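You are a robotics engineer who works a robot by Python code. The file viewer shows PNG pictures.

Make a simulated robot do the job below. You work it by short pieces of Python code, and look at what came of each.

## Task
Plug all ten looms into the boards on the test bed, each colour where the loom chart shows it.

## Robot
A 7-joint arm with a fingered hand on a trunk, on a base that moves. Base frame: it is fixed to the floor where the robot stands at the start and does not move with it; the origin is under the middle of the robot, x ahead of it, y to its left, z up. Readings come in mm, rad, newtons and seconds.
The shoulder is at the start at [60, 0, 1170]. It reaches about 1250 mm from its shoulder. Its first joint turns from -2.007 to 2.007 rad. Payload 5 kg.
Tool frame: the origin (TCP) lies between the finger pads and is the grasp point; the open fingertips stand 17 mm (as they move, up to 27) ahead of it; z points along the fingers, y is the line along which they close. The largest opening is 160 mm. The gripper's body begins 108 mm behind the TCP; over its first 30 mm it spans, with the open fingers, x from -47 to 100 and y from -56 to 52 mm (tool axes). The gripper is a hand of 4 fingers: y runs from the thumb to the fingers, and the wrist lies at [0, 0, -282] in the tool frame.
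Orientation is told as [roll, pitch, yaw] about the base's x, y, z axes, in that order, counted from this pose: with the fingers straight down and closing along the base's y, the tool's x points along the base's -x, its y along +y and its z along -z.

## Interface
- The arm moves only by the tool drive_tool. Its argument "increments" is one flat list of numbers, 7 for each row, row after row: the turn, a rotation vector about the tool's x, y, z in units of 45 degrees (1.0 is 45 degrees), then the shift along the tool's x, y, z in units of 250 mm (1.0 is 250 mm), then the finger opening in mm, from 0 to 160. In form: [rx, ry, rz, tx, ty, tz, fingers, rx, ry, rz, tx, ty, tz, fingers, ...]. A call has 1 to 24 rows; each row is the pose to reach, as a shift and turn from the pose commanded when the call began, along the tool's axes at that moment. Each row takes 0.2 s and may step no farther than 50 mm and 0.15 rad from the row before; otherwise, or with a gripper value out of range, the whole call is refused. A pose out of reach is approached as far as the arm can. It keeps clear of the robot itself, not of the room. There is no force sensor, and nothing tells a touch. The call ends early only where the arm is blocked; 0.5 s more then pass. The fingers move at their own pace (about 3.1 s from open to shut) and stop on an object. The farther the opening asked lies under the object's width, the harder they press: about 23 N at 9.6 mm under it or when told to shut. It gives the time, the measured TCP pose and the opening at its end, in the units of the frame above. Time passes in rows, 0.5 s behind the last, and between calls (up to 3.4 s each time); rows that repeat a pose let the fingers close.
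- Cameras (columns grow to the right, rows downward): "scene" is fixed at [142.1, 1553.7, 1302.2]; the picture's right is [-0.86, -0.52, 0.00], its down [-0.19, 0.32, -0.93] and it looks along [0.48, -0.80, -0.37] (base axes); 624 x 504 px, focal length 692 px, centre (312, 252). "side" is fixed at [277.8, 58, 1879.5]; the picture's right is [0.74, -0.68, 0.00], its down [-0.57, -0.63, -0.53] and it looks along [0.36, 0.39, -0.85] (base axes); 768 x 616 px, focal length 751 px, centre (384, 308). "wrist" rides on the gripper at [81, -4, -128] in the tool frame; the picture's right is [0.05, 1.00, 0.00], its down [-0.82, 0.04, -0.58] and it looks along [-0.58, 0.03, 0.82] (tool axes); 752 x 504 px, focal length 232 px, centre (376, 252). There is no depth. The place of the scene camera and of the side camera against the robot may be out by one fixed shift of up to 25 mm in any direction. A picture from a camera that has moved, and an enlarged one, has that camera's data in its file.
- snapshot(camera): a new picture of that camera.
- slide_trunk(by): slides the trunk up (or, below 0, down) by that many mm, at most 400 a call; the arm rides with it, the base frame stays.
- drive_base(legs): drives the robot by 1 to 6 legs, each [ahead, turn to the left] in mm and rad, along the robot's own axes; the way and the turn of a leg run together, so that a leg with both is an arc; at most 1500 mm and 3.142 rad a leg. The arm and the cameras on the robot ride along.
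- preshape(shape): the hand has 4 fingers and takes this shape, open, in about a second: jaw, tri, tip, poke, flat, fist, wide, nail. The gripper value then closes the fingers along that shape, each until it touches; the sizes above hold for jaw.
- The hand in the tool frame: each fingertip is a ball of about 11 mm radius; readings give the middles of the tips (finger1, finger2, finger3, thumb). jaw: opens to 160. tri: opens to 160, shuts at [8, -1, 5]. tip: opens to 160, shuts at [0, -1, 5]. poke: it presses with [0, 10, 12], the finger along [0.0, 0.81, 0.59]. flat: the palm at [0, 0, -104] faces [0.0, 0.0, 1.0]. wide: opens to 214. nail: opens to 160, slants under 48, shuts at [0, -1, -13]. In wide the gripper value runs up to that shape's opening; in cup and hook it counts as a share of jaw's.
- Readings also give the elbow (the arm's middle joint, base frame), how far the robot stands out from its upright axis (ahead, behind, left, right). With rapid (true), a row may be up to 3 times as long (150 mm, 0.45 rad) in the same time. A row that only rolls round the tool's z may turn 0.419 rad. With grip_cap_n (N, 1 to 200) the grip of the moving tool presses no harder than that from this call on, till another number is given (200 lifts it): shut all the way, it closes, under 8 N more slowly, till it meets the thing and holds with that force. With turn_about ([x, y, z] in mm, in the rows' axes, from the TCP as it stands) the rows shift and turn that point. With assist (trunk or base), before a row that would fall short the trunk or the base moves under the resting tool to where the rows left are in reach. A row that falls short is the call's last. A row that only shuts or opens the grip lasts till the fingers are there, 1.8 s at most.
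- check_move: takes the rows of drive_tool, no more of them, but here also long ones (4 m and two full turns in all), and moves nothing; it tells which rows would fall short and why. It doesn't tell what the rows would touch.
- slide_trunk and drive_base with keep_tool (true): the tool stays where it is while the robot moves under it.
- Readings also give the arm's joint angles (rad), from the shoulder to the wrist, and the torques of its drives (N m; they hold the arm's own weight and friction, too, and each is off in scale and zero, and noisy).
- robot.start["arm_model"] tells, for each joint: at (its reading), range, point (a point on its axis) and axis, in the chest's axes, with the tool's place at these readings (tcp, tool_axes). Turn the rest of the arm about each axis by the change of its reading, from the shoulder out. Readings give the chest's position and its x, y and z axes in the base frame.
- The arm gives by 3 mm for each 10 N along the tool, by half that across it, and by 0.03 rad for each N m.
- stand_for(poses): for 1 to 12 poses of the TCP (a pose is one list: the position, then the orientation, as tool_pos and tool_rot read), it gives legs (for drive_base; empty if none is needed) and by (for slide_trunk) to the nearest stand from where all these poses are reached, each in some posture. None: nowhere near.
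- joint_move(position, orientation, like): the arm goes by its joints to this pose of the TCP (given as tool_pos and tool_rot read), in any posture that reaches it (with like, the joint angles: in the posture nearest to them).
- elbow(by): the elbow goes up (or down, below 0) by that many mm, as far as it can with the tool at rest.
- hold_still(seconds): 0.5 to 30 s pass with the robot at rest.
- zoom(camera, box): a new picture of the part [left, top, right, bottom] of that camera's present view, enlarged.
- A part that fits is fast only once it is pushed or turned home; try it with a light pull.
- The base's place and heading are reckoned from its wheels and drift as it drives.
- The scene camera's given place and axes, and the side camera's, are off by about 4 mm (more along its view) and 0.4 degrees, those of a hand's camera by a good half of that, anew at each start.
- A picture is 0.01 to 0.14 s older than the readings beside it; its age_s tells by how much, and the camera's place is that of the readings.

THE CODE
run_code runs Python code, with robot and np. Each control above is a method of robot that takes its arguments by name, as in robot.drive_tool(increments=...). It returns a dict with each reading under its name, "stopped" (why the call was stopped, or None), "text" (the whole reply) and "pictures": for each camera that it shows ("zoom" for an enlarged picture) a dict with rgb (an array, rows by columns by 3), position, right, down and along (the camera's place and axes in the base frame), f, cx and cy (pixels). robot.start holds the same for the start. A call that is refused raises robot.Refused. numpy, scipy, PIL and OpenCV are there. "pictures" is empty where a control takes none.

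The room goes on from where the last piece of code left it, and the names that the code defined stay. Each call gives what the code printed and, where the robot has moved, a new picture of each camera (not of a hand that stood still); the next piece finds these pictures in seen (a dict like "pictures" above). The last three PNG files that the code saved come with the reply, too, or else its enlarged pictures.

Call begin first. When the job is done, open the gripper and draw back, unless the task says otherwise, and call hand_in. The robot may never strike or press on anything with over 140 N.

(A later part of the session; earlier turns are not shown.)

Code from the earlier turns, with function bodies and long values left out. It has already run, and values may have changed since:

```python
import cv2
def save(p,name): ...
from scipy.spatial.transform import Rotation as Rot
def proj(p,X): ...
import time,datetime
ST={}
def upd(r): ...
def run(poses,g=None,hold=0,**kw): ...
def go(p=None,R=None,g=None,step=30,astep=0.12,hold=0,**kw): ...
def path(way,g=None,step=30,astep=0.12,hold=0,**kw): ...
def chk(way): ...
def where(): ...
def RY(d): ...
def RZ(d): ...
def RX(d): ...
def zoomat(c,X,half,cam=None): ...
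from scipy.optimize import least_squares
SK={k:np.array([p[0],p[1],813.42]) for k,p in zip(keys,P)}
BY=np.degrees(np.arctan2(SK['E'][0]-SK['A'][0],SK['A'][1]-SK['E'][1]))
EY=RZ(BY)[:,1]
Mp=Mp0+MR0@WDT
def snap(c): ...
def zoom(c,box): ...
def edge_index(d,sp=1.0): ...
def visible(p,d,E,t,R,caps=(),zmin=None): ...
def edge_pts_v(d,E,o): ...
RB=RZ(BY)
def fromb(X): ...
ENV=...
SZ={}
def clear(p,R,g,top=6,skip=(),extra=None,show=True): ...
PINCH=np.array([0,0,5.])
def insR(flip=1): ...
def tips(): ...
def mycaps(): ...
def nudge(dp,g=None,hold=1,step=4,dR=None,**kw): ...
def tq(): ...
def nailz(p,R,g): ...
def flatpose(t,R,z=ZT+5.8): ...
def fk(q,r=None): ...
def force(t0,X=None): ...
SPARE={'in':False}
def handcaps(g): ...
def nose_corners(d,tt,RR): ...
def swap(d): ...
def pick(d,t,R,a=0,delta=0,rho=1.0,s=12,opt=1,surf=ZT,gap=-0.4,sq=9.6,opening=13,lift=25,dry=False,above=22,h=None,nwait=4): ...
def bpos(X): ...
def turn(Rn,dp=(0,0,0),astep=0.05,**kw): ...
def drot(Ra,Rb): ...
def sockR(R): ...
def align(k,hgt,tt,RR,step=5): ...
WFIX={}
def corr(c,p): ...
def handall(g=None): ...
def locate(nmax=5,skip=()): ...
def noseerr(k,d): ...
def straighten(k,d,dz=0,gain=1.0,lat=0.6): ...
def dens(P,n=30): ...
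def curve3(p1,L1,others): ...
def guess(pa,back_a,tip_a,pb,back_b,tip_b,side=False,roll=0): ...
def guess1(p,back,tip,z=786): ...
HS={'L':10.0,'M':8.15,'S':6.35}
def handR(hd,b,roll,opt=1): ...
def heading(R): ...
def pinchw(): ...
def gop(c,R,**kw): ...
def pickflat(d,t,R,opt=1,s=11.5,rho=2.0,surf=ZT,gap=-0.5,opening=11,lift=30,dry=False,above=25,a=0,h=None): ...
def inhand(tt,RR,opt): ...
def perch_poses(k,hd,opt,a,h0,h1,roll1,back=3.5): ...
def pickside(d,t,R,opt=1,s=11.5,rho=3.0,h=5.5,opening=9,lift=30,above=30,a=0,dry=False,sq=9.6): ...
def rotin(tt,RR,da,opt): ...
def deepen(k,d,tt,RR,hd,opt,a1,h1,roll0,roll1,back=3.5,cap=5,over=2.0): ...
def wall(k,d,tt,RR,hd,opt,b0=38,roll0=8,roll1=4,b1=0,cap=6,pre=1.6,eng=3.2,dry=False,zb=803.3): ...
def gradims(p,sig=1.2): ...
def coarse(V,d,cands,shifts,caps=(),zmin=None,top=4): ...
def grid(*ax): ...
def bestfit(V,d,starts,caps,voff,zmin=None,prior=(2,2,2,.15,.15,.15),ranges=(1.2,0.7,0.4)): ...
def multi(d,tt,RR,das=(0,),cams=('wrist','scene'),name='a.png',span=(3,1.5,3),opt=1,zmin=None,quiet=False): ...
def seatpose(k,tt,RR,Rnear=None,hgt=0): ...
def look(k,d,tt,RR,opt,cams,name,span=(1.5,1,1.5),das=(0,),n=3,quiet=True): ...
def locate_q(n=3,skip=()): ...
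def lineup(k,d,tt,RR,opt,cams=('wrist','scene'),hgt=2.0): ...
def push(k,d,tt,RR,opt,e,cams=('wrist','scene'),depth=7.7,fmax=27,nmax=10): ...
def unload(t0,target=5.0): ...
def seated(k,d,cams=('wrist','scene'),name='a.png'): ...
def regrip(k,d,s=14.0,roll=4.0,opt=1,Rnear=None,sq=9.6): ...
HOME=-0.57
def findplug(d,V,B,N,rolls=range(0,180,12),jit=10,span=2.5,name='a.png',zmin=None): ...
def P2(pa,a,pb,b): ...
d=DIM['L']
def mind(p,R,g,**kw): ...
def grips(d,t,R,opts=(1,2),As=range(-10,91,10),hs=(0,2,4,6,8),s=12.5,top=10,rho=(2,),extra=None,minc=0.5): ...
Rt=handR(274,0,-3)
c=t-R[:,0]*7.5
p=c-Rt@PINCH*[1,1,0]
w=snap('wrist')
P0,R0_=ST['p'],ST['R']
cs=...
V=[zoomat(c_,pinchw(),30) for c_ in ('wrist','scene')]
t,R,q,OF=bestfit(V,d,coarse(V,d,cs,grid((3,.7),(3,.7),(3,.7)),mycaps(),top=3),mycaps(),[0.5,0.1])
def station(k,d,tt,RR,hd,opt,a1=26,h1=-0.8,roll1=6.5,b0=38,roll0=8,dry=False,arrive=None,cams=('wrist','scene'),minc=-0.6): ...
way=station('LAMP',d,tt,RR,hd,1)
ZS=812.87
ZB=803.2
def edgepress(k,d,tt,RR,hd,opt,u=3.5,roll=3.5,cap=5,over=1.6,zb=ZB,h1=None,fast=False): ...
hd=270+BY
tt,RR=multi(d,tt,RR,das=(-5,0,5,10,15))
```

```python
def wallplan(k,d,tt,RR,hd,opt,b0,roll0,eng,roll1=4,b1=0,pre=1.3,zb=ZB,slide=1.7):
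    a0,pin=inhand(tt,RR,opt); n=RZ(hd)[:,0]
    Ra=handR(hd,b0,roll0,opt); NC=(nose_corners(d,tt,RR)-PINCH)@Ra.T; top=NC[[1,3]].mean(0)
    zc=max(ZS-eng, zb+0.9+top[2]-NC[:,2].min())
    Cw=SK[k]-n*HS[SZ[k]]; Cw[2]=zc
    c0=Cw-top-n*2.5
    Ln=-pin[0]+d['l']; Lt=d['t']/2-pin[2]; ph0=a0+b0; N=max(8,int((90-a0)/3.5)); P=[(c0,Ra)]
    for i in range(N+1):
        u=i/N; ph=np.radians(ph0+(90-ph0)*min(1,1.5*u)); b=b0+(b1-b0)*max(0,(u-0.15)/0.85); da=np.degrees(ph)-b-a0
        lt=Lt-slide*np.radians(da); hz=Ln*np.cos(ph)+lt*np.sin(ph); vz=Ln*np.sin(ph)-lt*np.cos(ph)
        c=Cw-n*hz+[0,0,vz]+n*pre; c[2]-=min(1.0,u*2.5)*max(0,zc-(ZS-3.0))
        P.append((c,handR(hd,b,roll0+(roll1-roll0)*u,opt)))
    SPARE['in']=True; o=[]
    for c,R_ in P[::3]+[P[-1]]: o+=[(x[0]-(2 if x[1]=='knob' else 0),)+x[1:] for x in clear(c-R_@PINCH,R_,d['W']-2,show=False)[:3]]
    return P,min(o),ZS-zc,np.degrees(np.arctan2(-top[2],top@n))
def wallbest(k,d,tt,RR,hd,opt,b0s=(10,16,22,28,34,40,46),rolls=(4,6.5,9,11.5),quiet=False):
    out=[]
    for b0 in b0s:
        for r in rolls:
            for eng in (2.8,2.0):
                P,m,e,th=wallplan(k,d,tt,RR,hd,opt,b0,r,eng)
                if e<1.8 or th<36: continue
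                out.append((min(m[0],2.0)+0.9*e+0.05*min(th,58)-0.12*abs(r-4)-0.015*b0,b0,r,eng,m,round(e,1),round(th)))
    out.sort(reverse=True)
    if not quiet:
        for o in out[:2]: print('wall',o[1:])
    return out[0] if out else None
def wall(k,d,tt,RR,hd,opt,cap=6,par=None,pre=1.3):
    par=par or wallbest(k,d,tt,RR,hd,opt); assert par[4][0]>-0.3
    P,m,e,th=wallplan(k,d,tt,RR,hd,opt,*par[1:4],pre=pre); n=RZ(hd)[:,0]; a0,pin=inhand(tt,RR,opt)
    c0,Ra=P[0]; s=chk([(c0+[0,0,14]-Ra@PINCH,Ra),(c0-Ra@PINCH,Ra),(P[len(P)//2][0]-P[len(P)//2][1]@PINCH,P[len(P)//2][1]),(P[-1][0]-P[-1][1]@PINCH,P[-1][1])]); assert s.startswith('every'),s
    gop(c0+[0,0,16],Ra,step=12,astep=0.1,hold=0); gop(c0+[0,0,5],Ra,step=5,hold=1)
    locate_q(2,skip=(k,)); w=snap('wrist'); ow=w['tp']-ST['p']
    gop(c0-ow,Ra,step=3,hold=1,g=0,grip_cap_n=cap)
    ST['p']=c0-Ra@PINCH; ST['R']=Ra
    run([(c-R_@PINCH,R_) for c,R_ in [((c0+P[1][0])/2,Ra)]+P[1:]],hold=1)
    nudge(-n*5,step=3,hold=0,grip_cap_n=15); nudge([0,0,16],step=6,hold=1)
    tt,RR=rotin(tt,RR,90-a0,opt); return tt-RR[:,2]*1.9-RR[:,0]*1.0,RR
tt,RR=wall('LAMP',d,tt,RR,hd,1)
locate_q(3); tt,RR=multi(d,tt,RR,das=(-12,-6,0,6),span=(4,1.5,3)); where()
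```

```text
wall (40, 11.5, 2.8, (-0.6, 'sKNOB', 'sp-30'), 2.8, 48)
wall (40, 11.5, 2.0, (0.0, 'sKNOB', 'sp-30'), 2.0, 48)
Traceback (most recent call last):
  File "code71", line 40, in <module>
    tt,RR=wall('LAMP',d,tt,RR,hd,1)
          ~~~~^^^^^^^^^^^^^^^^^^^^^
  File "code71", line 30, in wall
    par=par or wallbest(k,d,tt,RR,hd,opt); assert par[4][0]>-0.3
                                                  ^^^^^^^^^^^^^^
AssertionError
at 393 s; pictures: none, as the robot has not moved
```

```python
t_=time.time()
for k_ in ('LAMP','KNOB','DISPLAY','K','SHUNT'):
    for h_ in (0,90,180,270):
        o=wallbest(k_,d,tt,RR,h_+BY,1,b0s=(28,34,40,46),quiet=True); print(k_,h_,o[1:] if o else None)
print(time.time()-t_)
```

```text
LAMP 0 (40, 4, 2.8, (2.0, 'shb', 'spn-30'), 2.8, 48)
LAMP 90 (46, 4, 2.8, (4.9, 'dispb', 'tnail'), 2.8, 54)
LAMP 180 (46, 9, 2.8, (2.9, 'dispb', 'tnail'), 2.8, 54)
LAMP 270 (40, 11.5, 2.8, (-0.6, 'sKNOB', 'sp-30'), 2.8, 48)
KNOB 0 (46, 11.5, 2.8, (-3.1, 'pE', 'sp-30'), 2.8, 54)
KNOB 90 (40, 11.5, 2.8, (0.2, 'sLAMP', 'sp-30'), 2.8, 48)
KNOB 180 (46, 9, 2.8, (2.9, 'dispb', 'tnail'), 2.8, 54)
KNOB 270 (40, 11.5, 2.8, (-0.6, 'sDISPLAY', 'sp-30'), 2.8, 48)
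DISPLAY 0 (40, 4, 2.8, (-3.3, 'pE', 'sp30'), 2.8, 48)
DISPLAY 90 (40, 11.5, 2.8, (-0.6, 'sKNOB', 'sp-30'), 2.8, 48)
DISPLAY 180 (46, 9, 2.8, (2.9, 'dispb', 'tnail'), 2.8, 54)
DISPLAY 270 (46, 4, 2.8, (4.7, 'sDISPLAY', 'ttip'), 2.8, 54)
K 0 (46, 11.5, 2.8, (1.0, 'sH', 'sp-30'), 2.8, 54)
K 90 (40, 11.5, 2.8, (-0.1, 'sSHUNT', 'sp-30'), 2.8, 48)
K 180 (46, 6.5, 2.0, (-2.0, 'mid', 'tnail'), 2.0, 54)
K 270 (46, 11.5, 2.8, (1.2, 'far', 'sp-30'), 2.8, 54)
SHUNT 0 (40, 11.5, 2.8, (-0.8, 'sRELAY', 'sp-30'), 2.8, 48)
SHUNT 90 (46, 4, 2.8, (2.8, 'shunt', 'tnail'), 2.8, 54)
SHUNT 180 (46, 9, 2.8, (2.9, 'shb', 'tnail'), 2.8, 54)
SHUNT 270 (40, 11.5, 2.0, (1.2, 'shb', 'tnail'), 2.0, 48)
14.035526275634766
at 393 s; pictures: none, as the robot has not moved
```

```python
ZB=802.9
for k_ in list(ENV):
    e=list(ENV[k_])
    if k_[0]=='s' and k_[1:] in SK: e[5]=ZS
    if k_.endswith('b') and abs(e[5]-803.3)<0.01: e[5]=ZB
    ENV[k_]=tuple(e)
Rv=ST['R'].copy(); c=fromb([-90,-175,885])
gop(c,Rv,step=15); Rl=RY(-42)@Rv
print(chk([(c-Rl@PINCH,Rl)])); gop(c,Rl,astep=0.08); where()
r=upd(robot.elbow(by=200)); where(); print(r['text'][:200])
```

```text
every row is in reach
fingertips at the last pose, as now bent (base frame): [[669.0, 661.0, 951.0], [618.0, 626.0, 897.0], [673.0, 601.0, 955.0], [590.0, 624.0, 871.0]]
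t 396.5 p [602.  623.8 889.6] rpy deg [ 45.66  -2.18 -87.66] g 15.8 q [-1.04  1.32 -0.76  2.48 -0.1  -1.1   1.01] elbow [349.4, 968.1, 1390.4] chest [14.3, 562.8, 1296.2]
t 399.8 p [602.  625.6 888.7] rpy deg [ 45.61  -2.29 -87.66] g 16.4 q [-0.24  0.99 -0.04  2.48  0.14 -1.12  0.05] elbow [501.0, 663.4, 1535.9] chest [14.7, 561.6, 1294.4]
time: 399.8
tool_pos: [602.0, 625.6, 888.7]
tool_rot: [0.796, -0.04, -1.53]
grip_width: 16.4
shape: tip
fingertips: [[30.0, 93.9, 6.1], [0.1, 16.9, 5.5], [-29.9, 95.2, 4.5], [-0.4, -20.8, 3.5]]
joint
at 400 s; pictures: scene, wrist, side
```

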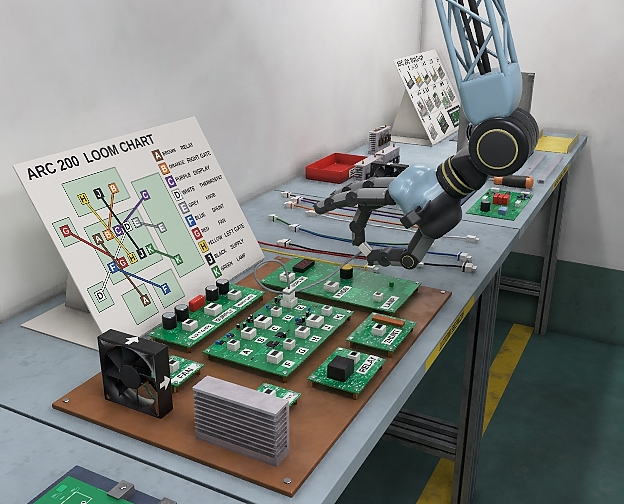

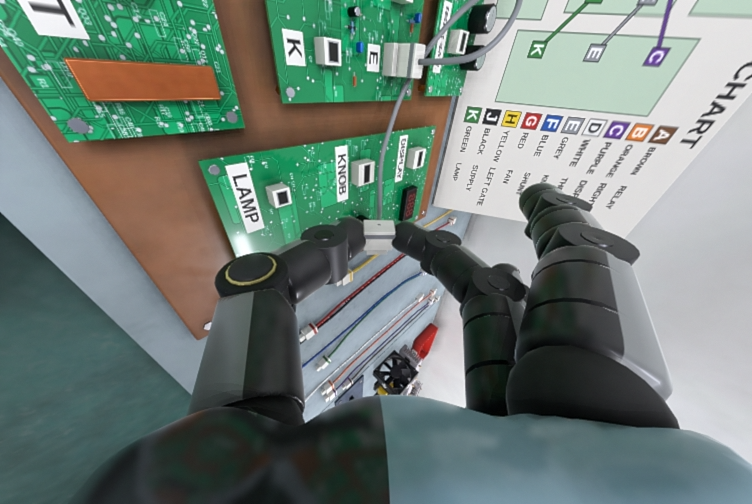

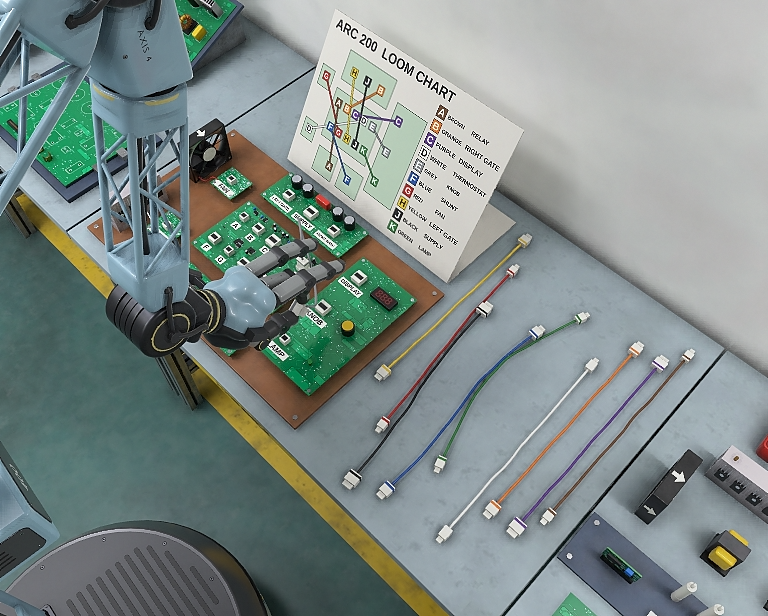

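```python
gop(c,RY(-20)@Rv,astep=0.06); where(); upd(robot.elbow(by=200))
gop(c,RY(8)@Rv,astep=0.06); where(); upd(robot.elbow(by=200)); where()
r=upd(robot.slide_trunk(by=-220,keep_tool=True)); where(); print(r['stopped'])
r=upd(robot.slide_trunk(by=-200,keep_tool=True)); where(); print(r['stopped'])
upd(robot.elbow(by=200)); gop(c,Rv,astep=0.06,hold=1); where()
locate(4); tt,RR=multi(d,tt,RR)
```

```text
t 401.6 p [603.7 623.9 889.5] rpy deg [ 23.84  -1.6  -86.46] g 16.1 q [-0.2   0.81 -0.04  2.37  0.08 -0.45  0.02] elbow [458.2, 631.9, 1607.5] chest [13.4, 563.5, 1295.3]
t 404.7 p [604.1 625.4 888.9] rpy deg [ -4.01   0.17 -86.4 ] g 16.1 q [-0.14  0.82 -0.01  2.06  0.06  0.33 -0.  ] elbow [463.7, 610.0, 1606.6] chest [14.1, 562.3, 1296.0]
t 405.1 p [604.4 625.1 888.9] rpy deg [ -3.84   0.29 -86.52] g 16.1 q [-0.14  0.82 -0.02  2.07  0.06  0.33 -0.  ] elbow [463.7, 610.0, 1606.6] chest [14.2, 561.9, 1296.0]
t 409.0 p [604.9 623.7 891.3] rpy deg [ -3.84   0.29 -86.4 ] g 16.1 q [-0.16  0.42 -0.04  2.08  0.04  0.71  0.02] elbow [313.1, 594.8, 1515.6] chest [13.0, 561.9, 1077.0]
None
t 412.5 p [604.8 623.3 891.6] rpy deg [ -3.84   0.29 -86.52] g 16.1 q [-0.16  0.18 -0.04  1.9   0.02  1.13  0.04] elbow [203.1, 579.7, 1364.5] chest [13.9, 562.9, 876.6]
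None
t 414.1 p [604.5 624.4 890.2] rpy deg [  3.67  -0.06 -86.4 ] g 16.1 q [-0.17  0.11 -0.04  1.99  0.    0.98  0.05] elbow [171.6, 574.4, 1366.5] chest [13.9, 562.9, 876.7]
locate ['LAMP', 'K', 'RGATE'] [-1.26  0.48 -0.19] res 0.00
bed [ -92.41 -182.55  881.68] n [-0.   -0.97 -0.26] [0.95, 0.9] a=15.1 pinch [-8.92  1.22  1.23] y [-0.02  1.    0.06] g 16.1
at 414 s; pictures: scene, wrist, side, a.png
```

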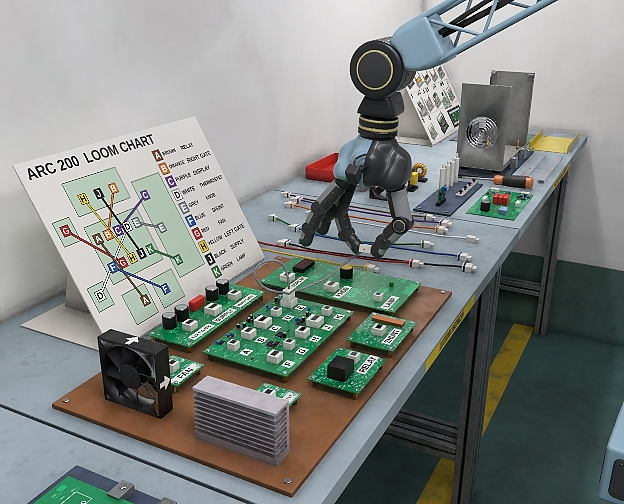

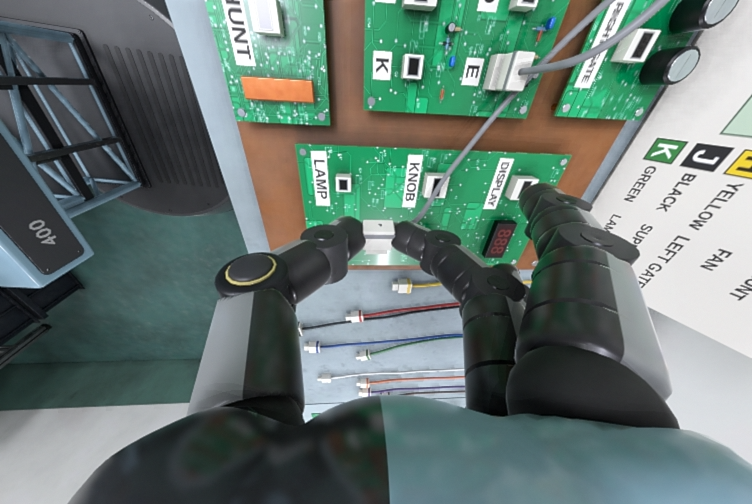

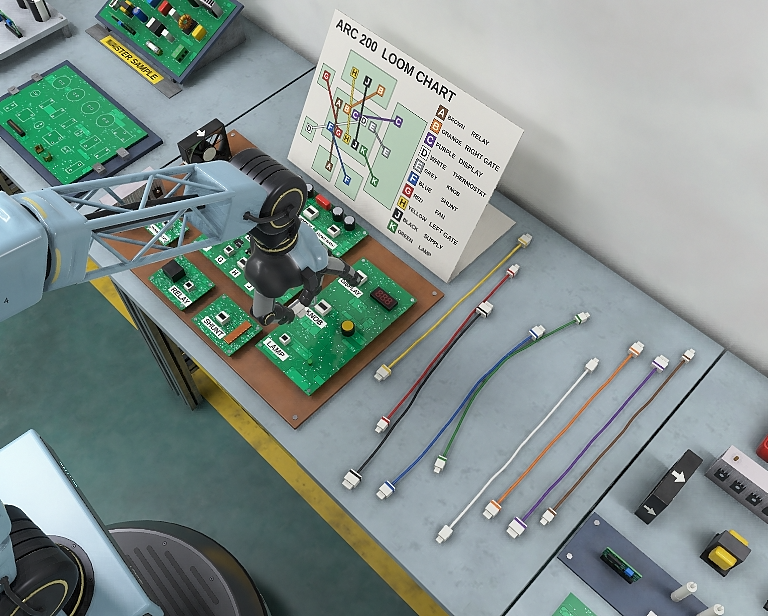

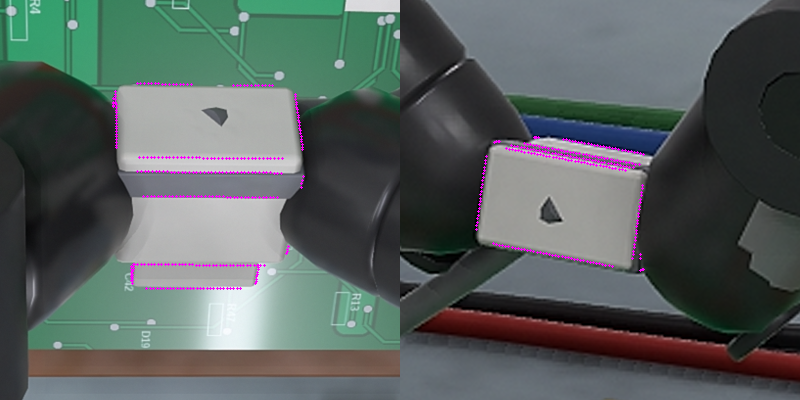

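```python
save(zoomat('scene',pinchw()+[40,50,-25],90),'a.png'); save(zoomat('side',pinchw(),50),'b.png'); save(zoom('wrist',[330,0,690,260]),'c.png')
```

```text
at 414 s; pictures: a.png, b.png, c.png
```

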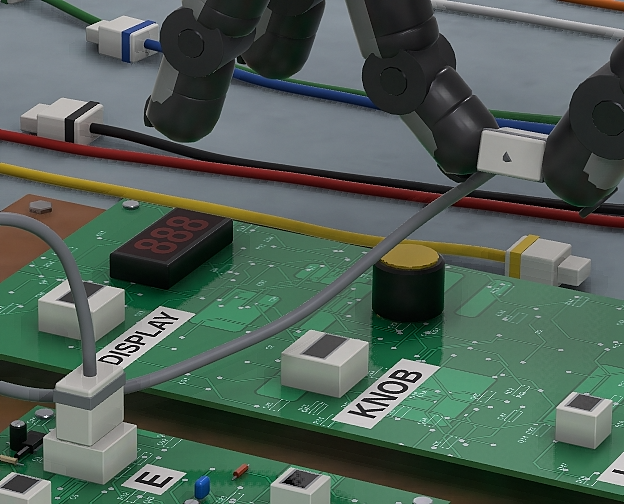

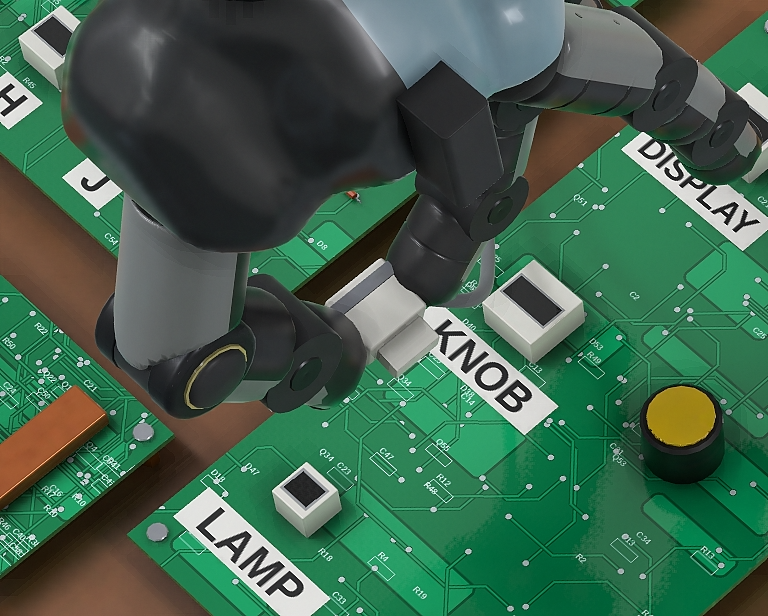

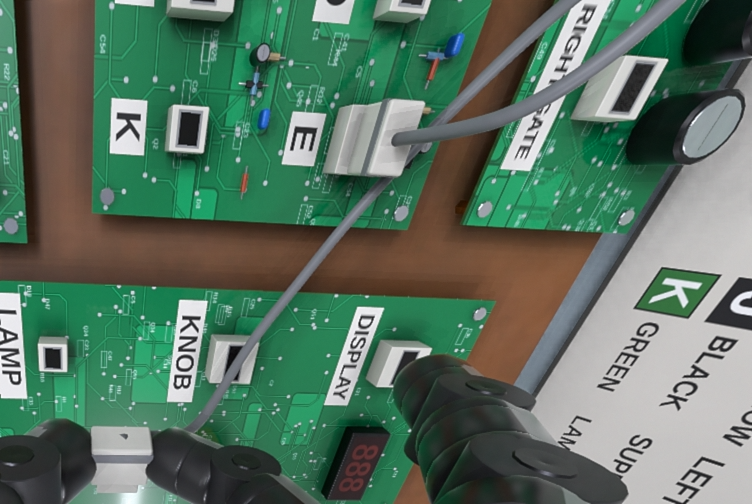

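```python
hd=180+BY
gop(fromb([-100,-170,870]),handR(hd,0,4),astep=0.1,hold=2); where()
save(zoomat('scene',pinchw()+[30,40,-15],90),'a.png'); save(zoomat('wrist',pinchw(),70),'b.png')
```

```text
t 418.2 p [593.4 629.8 874.3] rpy deg [   3.78    0.11 -176.18] g 16.2 q [-0.31  0.14 -0.15  1.99 -0.05  1.01  1.69] elbow [182.3, 590.1, 1364.0] chest [14.0, 562.9, 876.7]
at 418 s; pictures: scene, wrist, side, a.png, b.png
```

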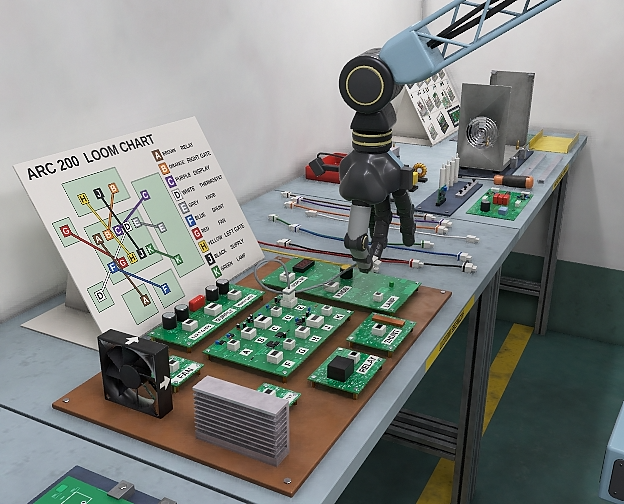

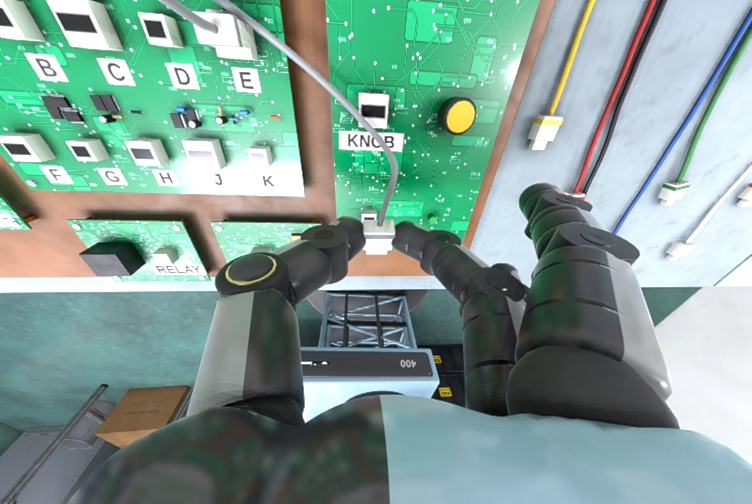

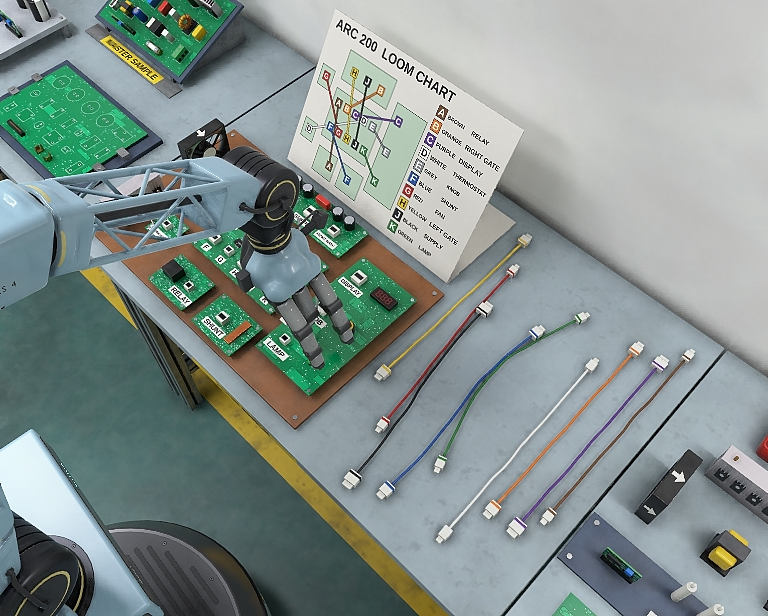

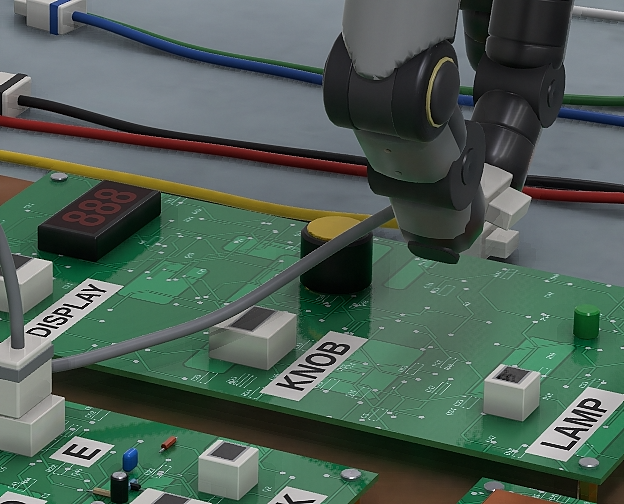

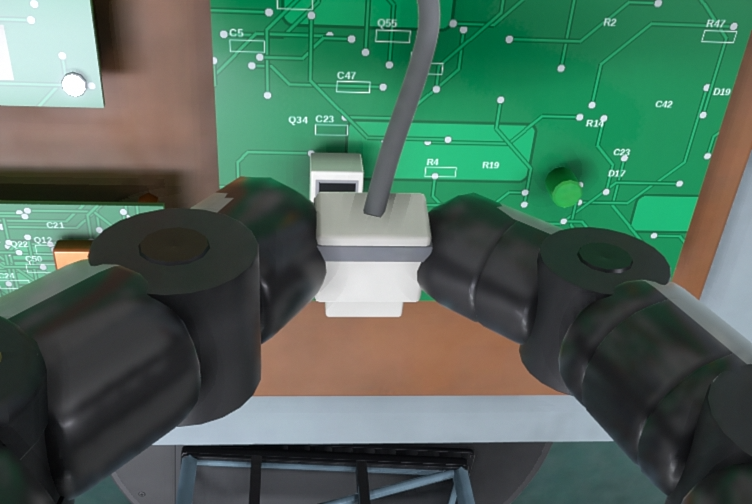

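```python
tt,RR=wall('LAMP',d,tt,RR,hd,1)
locate_q(3); tt,RR=multi(d,tt,RR,das=(-12,-6,0,6),span=(4,1.5,3),cams=('wrist','scene')); where()
save(zoomat('scene',pinchw()+[30,40,-15],90),'b.png')
```

```text
wall (46, 9, 2.8, (3.5, 'dispb', 'tnail'), 2.8, 56)
wall (40, 6.5, 2.8, (1.8, 'dispb', 'sp-30'), 2.8, 50)
Traceback (most recent call last):
  File "code77", line 2, in <module>
    tt,RR=wall('LAMP',d,tt,RR,hd,1)
          ~~~~^^^^^^^^^^^^^^^^^^^^^
  File "code71", line 32, in wall
    c0,Ra=P[0]; s=chk([(c0+[0,0,14]-Ra@PINCH,Ra),(c0-Ra@PINCH,Ra),(P[len(P)//2][0]-P[len(P)//2][1]@PINCH,P[len(P)//2][1]),(P[-1][0]-P[-1][1]@PINCH,P[-1][1])]); assert s.startswith('every'),s
                                                                                                                                                                       ~~~~~~~~~~~~^^^^^^^^^
AssertionError: would fall short: row 2, 3, 4 (row 2: joint 7 at its end (1 is at the shoulder); short by 4.0 mm and 0.105 rad; another posture of the arm reaches the last pose; with assist the robot looks for a place from which the rows are in reach)
fingertips at the last pose, as now bent (base frame): [[616.0, 543.0, 833.0], [581.0, 617.0, 827.0], [556.0, 539.0, 833.0], [579.0, 655.0, 826.0]]
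at 418 s; pictures: scene, wrist, side
```

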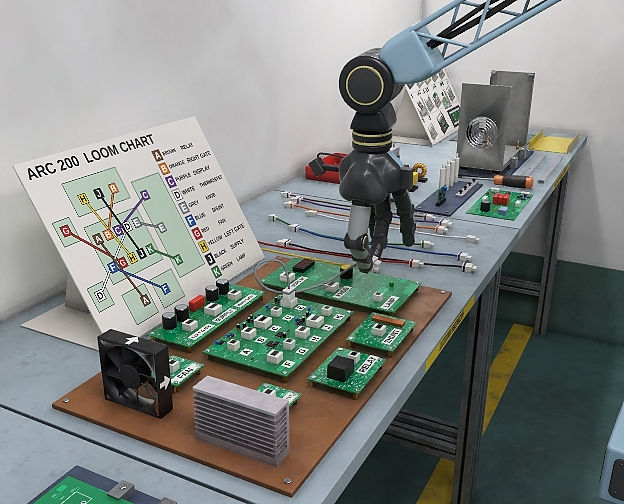

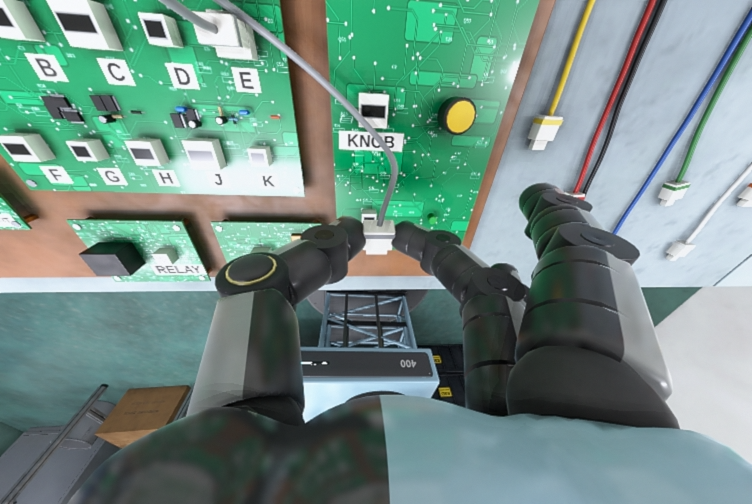

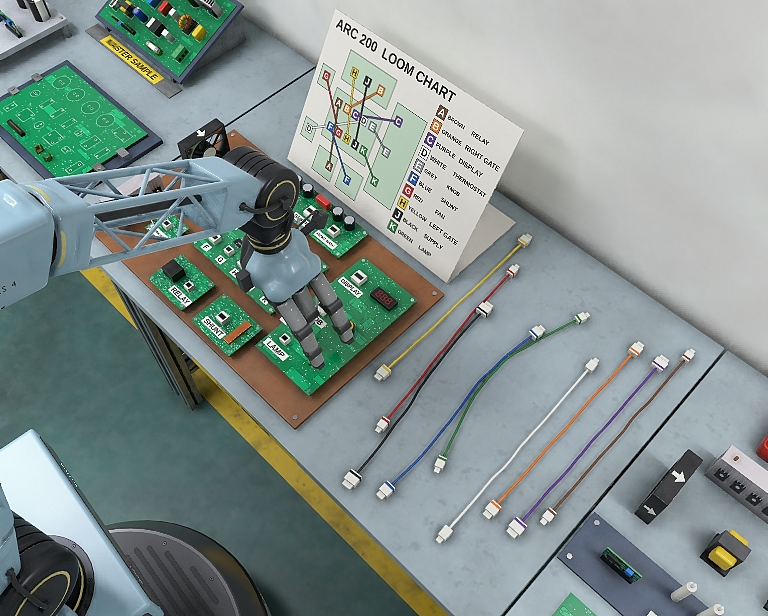

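```python
r=upd(robot.slide_trunk(by=-90,keep_tool=True)); upd(robot.elbow(by=100)); where()
for par in [(0,46,9,2.8),(0,40,6.5,2.8),(0,34,6.5,2.0)]:
    P,m,e,th=wallplan('LAMP',d,tt,RR,hd,1,*par[1:4]); c0,Ra=P[0]
    print(par,m,th,chk([(c0+[0,0,14]-Ra@PINCH,Ra),(c0-Ra@PINCH,Ra),(P[len(P)//2][0]-P[len(P)//2][1]@PINCH,P[len(P)//2][1]),(P[-1][0]-P[-1][1]@PINCH,P[-1][1])])[:120])
```

```text
t 420.8 p [594.4 630.4 874.5] rpy deg [   3.78    0.11 -176.18] g 16.2 q [-0.33  0.07 -0.15  1.86 -0.06  1.21  1.68] elbow [152.8, 582.9, 1281.5] chest [15.2, 562.2, 785.8]
(0, 46, 9, 2.8) (3.5, 'dispb', 'tnail') 55.67766554249869 would fall short: row 2, 3 (row 2: the arm would meet the robot's body; short by 7.0 mm and 0.157 rad; another posture o
(0, 40, 6.5, 2.8) (1.8, 'dispb', 'sp-30') 49.7537995934377 every row is in reach
fingertips at the last pose, as now bent (base frame): [[615.0, 542.0, 833.0], [580.0, 617.0, 827.
(0, 34, 6.5, 2.0) (2.4, 'dispb', 'tnail') 43.791997023089664 every row is in reach
fingertips at the last pose, as now bent (base frame): [[615.0, 542.0, 833.0], [580.0, 617.0, 827.
at 421 s; pictures: scene, wrist, side
```

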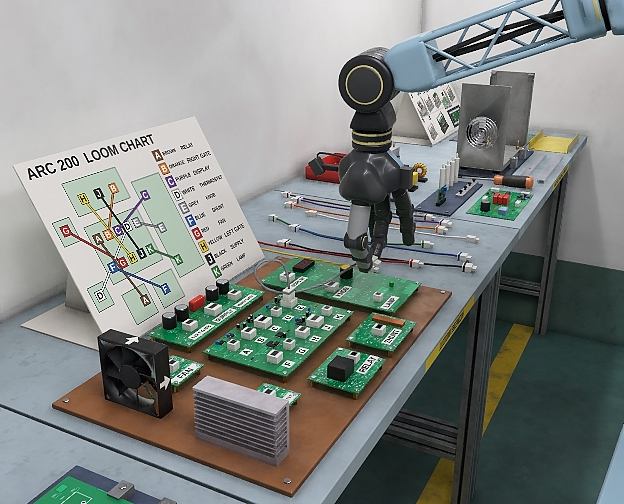

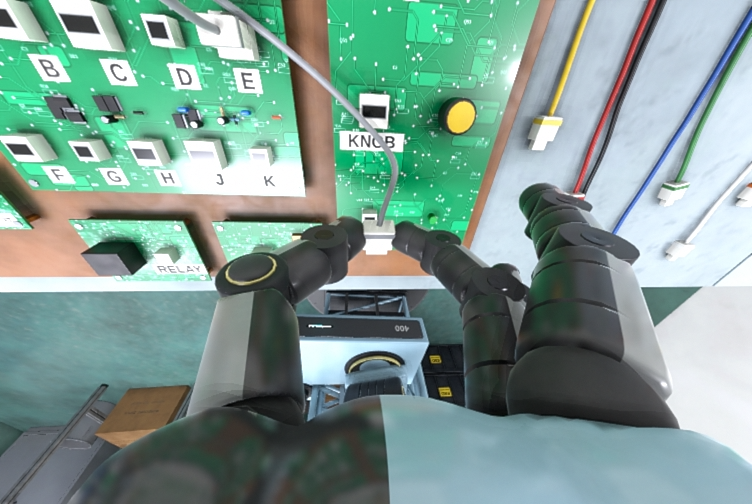

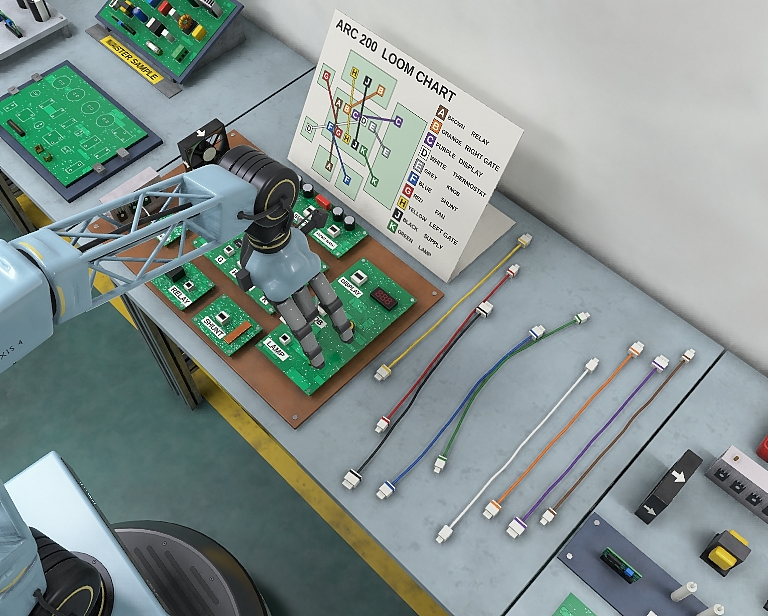

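```python
par=wallbest('LAMP',d,tt,RR,hd,1,b0s=(38,),rolls=(6.5,))
tt,RR=wall('LAMP',d,tt,RR,hd,1,par=par)
locate_q(3); tt,RR=multi(d,tt,RR,das=(-12,-6,0,6),span=(4,1.5,3),cams=('wrist','scene')); where()
save(zoomat('scene',pinchw()+[30,40,-15],90),'b.png')
```

```text
wall (38, 6.5, 2.8, (2.2, 'dispb', 'sp-30'), 2.8, 48)
wall (38, 6.5, 2.0, (3.0, 'dispb', 'sp-30'), 2.0, 48)
bed [-107.82 -164.63  832.03] n [ 0.   -0.09 -1.  ] [0.45, 0.41] a=89.8 pinch [-10.83   0.77   2.3 ] y [0.02 1.   0.04] g 11.2
t 432.2 p [585.3 633.6 847.8] rpy deg [   4.24    0.23 -176.18] g 11.2 q [-0.31  0.07 -0.13  1.92 -0.07  1.15  1.71] elbow [152.2, 578.6, 1279.7] chest [15.2, 562.2, 785.8]
at 432 s; pictures: scene, wrist, side, a.png, b.png
```

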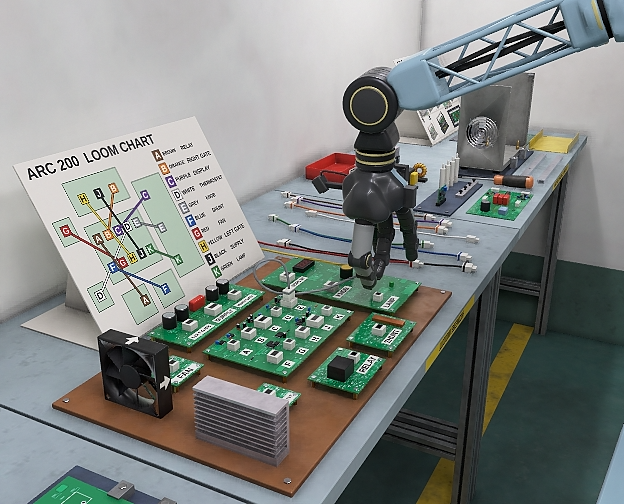

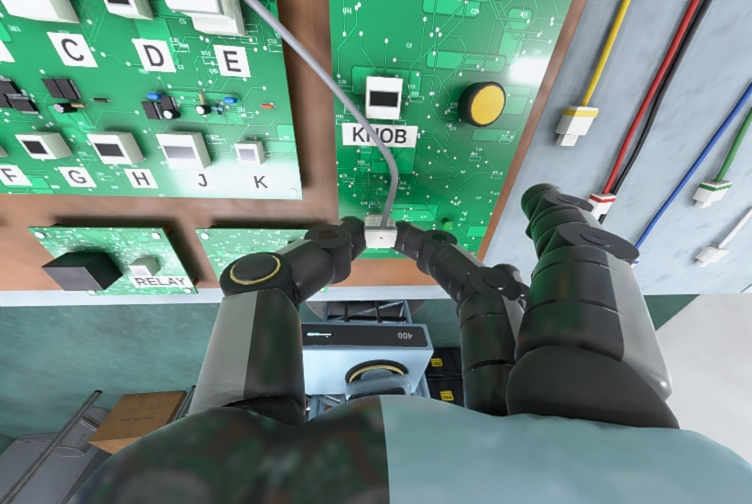

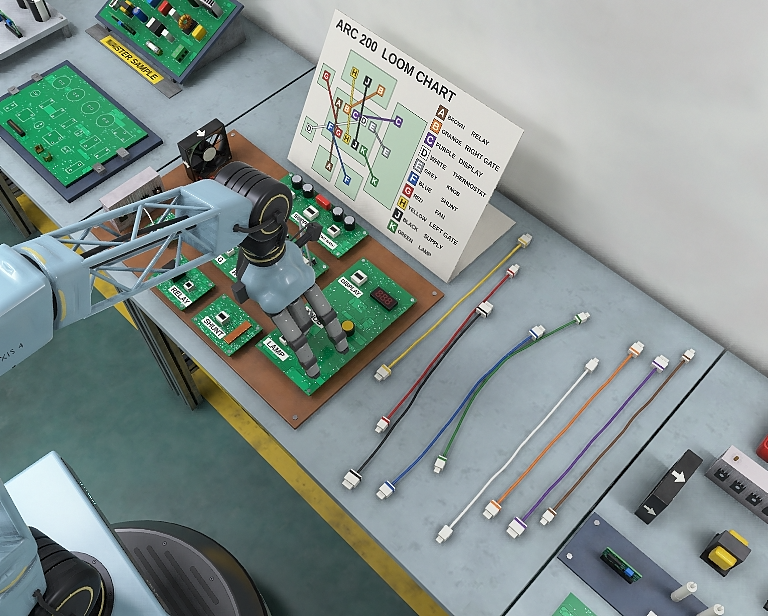

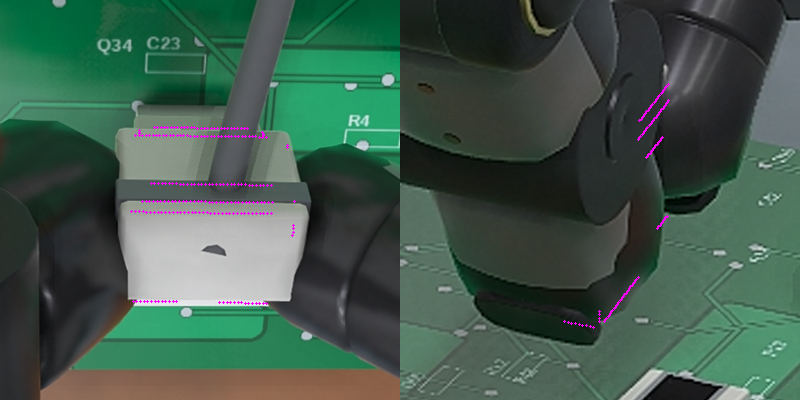

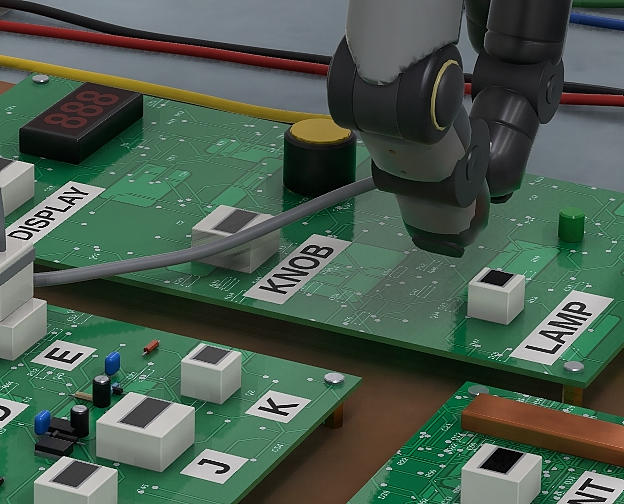

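```python
gop(fromb([-90,-170,860]),handR(250,0,4),astep=0.1,hold=1)
locate_q(3); tt,RR=multi(d,tt,RR,das=(-12,-6,0,6,12),span=(5,1.5,4),cams=('wrist','scene'))
```

```text
bed [ -89.95 -166.06  851.31] n [ 0.01  0.04 -1.  ] [0.75, 0.96] a=92.5 pinch [-9.24  0.17  4.04] y [-0.07  1.   -0.01] g 10.2
at 435 s; pictures: scene, wrist, side, a.png
```

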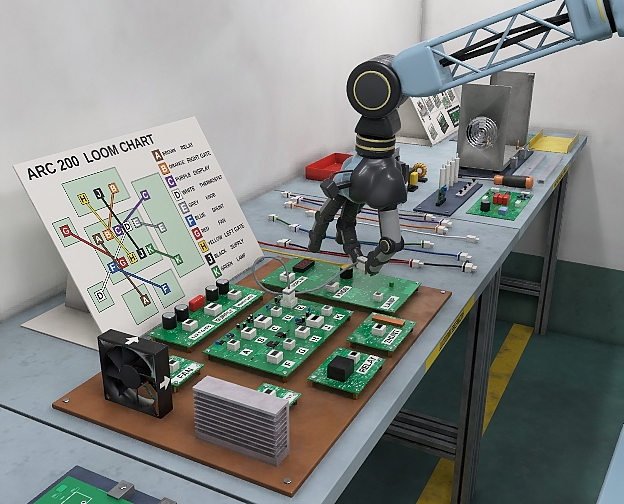

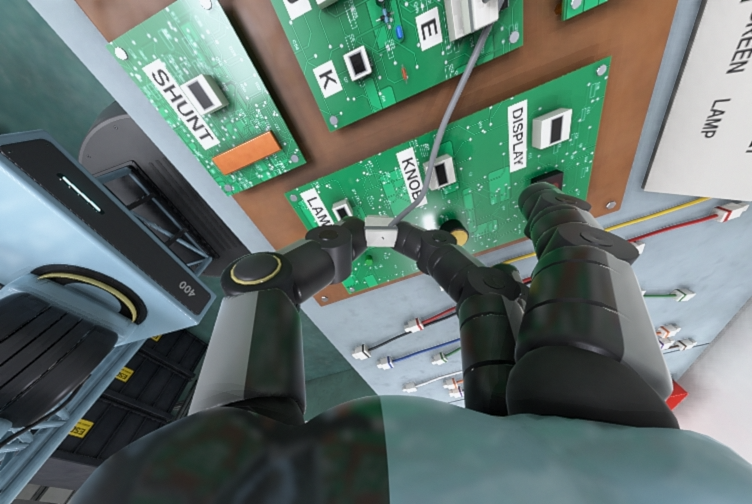

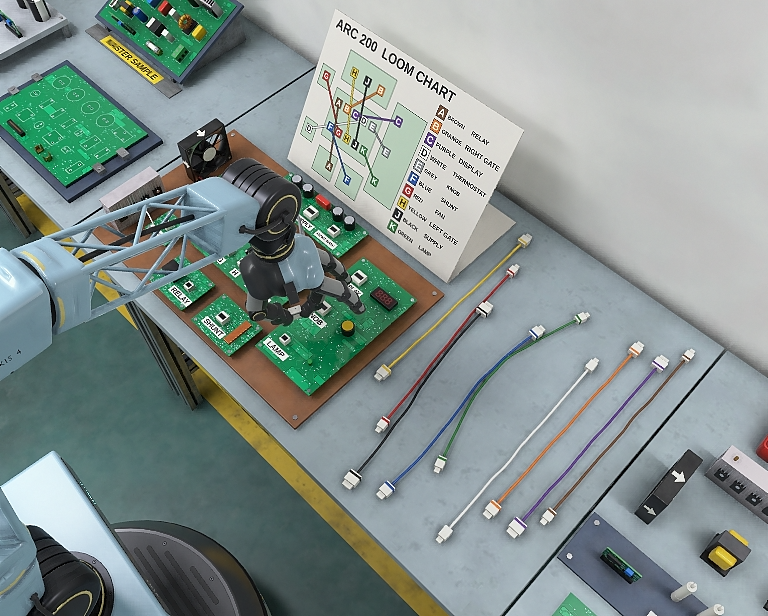

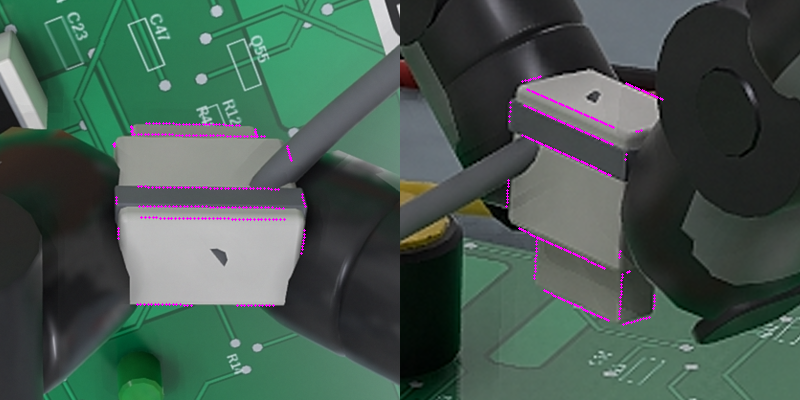

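```python
import inspect
DP={}
def fitplug(views,d,t,R,free=(),ranges=(2.0,1.2,0.7,0.5,0.35),prior=(5,5,5,.3,.3,.3),caps=(),zmin=None,voff=0.4,anchor=None):
    d=dict(d); E=edge_index(d); t00,R00=(t.copy(),R.copy()) if anchor is None else anchor; prior=np.array(prior,float)
    ims=[cv2.GaussianBlur(p['rgb'].astype(np.float32),(0,0),0.8) for p in views]
    nv=len(views); OF=np.zeros((nv,3)); nf=len(free)
    vo=np.broadcast_to(np.array(voff if nv>1 else 1e-3,float),(nv,))
    def pw(p,dd,Ei,tt,RR): return tt+edge_pts_v(dd,Ei,RR.T@(p['position']-tt))@RR.T
    for rg in ranges:
        M=[]
        for iv,(p,im) in enumerate(zip(views,ims)):
            v,sil=visible(p,d,E,t+OF[iv],R,caps,zmin)
            v&=(sil|((E[:,0]==2)&(E[:,1]!=0))); Ei=E[v]
            if len(Ei)==0: M.append((p,Ei,np.zeros((0,2)),np.zeros((0,2)),np.zeros(0),np.zeros(0),0,iv)); continue
            Pw=pw(p,d,Ei,t+OF[iv],R); uv=proj(p,Pw); tg=proj(p,Pw+R.T[Ei[:,1].astype(int)]*0.5)-uv
            sc=p['f']/((Pw-p['position'])@p['along']); ln=np.linalg.norm(tg,axis=1); tg/=ln[:,None]; nr=np.c_[-tg[:,1],tg[:,0]]
            ss=np.linspace(-rg,rg,41); du=0.75
            def samp(off):
                Q=(uv[:,None,:]+nr[:,None,:]*(ss[None,:,None]*sc[:,None,None]+off)-0.5).astype(np.float32)
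                return cv2.remap(im,Q[...,0],Q[...,1],cv2.INTER_LINEAR)
            G=np.linalg.norm(samp(du)-samp(-du),axis=2)
            j=(G*np.exp(-0.5*(ss/rg/0.9)**2)).argmax(1); g=G[np.arange(len(j)),j]
            ok=(g>7)&(j>0)&(j<40)
            wgt=np.minimum(g/40,1)*np.minimum(ln/sc/0.5*1.5,1)
            M.append((p,Ei[ok],(uv+nr*(ss[j]*sc)[:,None])[ok],nr[ok],sc[ok],wgt[ok],ok.mean(),iv))
        def app(x):
            dd=dict(d)
            for i,k in enumerate(free): dd[k]=d[k]+x[6+i]
            return dd,t+R@x[:3],R@Rot.from_rotvec(x[3:6]).as_matrix(),OF+x[6+nf:].reshape(nv,3)
        sg=max(0.06,rg/5)
        def rs(x):
            dd,tt,RR,of=app(x); out=[]
            for p,Ei,tu,nr,sc,wg,_,iv in M:
                if len(Ei)==0: continue
                e=((proj(p,pw(p,dd,Ei,tt+of[iv],RR))-tu)*nr).sum(1)/sc/sg
                out.append(np.sign(e)*np.sqrt(np.log1p(e*e))*wg*0.6)
            out.append(np.r_[R00.T@(tt-t00),Rot.from_matrix(R00.T@RR).as_rotvec()]/prior); out.append((of/vo[:,None]).ravel())
            if DP: out.append([(np.linalg.norm(tt-RR[:,0]*9+of[0]-views[0]['position'])-DP['r'])/DP['s']])
            return np.concatenate(out)
        s=least_squares(rs,np.zeros(6+nf+3*nv),x_scale=[1,1,1,.1,.1,.1]+[1]*nf+list(np.repeat(vo,3)),max_nfev=20)
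        d,t,R,OF=app(s.x)
    err=[np.abs(((proj(p,pw(p,d,Ei,t+OF[iv],R))-tu)*nr).sum(1)/sc) if len(Ei) else [] for p,Ei,tu,nr,sc,wg,_,iv in M]
    q=[round(float((e<0.15).mean()*m[6]),2) if len(e) else 0 for e,m in zip(err,M)]
    ST['OF']=OF
    return d,t,R,q
def look(k,d,tt,RR,opt,cams,name,span=(1.5,1,1.5),das=(0,),n=3,quiet=True):
    locate_q(n,skip=(k,))
    if len(cams)==1: DP.update(r=np.linalg.norm(tt-RR[:,0]*9-Mp),s=0.12)
    try: tt,RR=multi(d,tt,RR,das=das,cams=cams,name=name,span=span,opt=opt,zmin=813.5,quiet=quiet)
    finally: DP.clear()
    t,R=ST['plug']; e=(t+R[:,0]*d['l']-SK[k])@RB; rv=np.degrees(Rot.from_matrix(R@sockR(R).T).as_rotvec()@RB); a,pin=inhand(tt,RR,opt)
    print('nose',e,'turn',rv.round(1),ST['fq'],'a %.0f'%a,'s %.1f h %.1f'%(-pin[0],pin[2]),'g',ST['r']['grip_width'],'fix',WFIX.get('n') if WFIX.get('t')==ST['r']['time'] else 0)
    return tt,RR,e,rv
k='KNOB'; p,Rt=seatpose(k,tt,RR,Rnear=handR(180+BY,0,0)); clear(p,Rt,11)
path([(p+[0,0,35],Rt),(p+[0,0,15],Rt)],step=20,astep=0.1,hold=1,grip_cap_n=12)
tt,RR,e=lineup(k,d,tt,RR,1,cams=('wrist',))
```

```text
[(0.1, 'sKNOB', 'ttip'), (1.1, 'sKNOB', 'ftip'), (3.5, 'sKNOB', 'fnail'), (4.8, 'dispb', 'tnail'), (7.2, 'dispb', 'fnail'), (7.8, 'dispb', 'ttip')]
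nose [-1.05  0.6   6.77] turn [ 0.6 -0.6  0.6] [0.73] a 93 s 9.3 h 4.2 g 9.7 fix 3
nose [0.12 0.39 1.34] turn [ 1.  -0.6  0.6] [0.75] a 93 s 9.2 h 4.2 g 10.0 fix 3
at 440 s; pictures: scene, wrist, side, a.png
```

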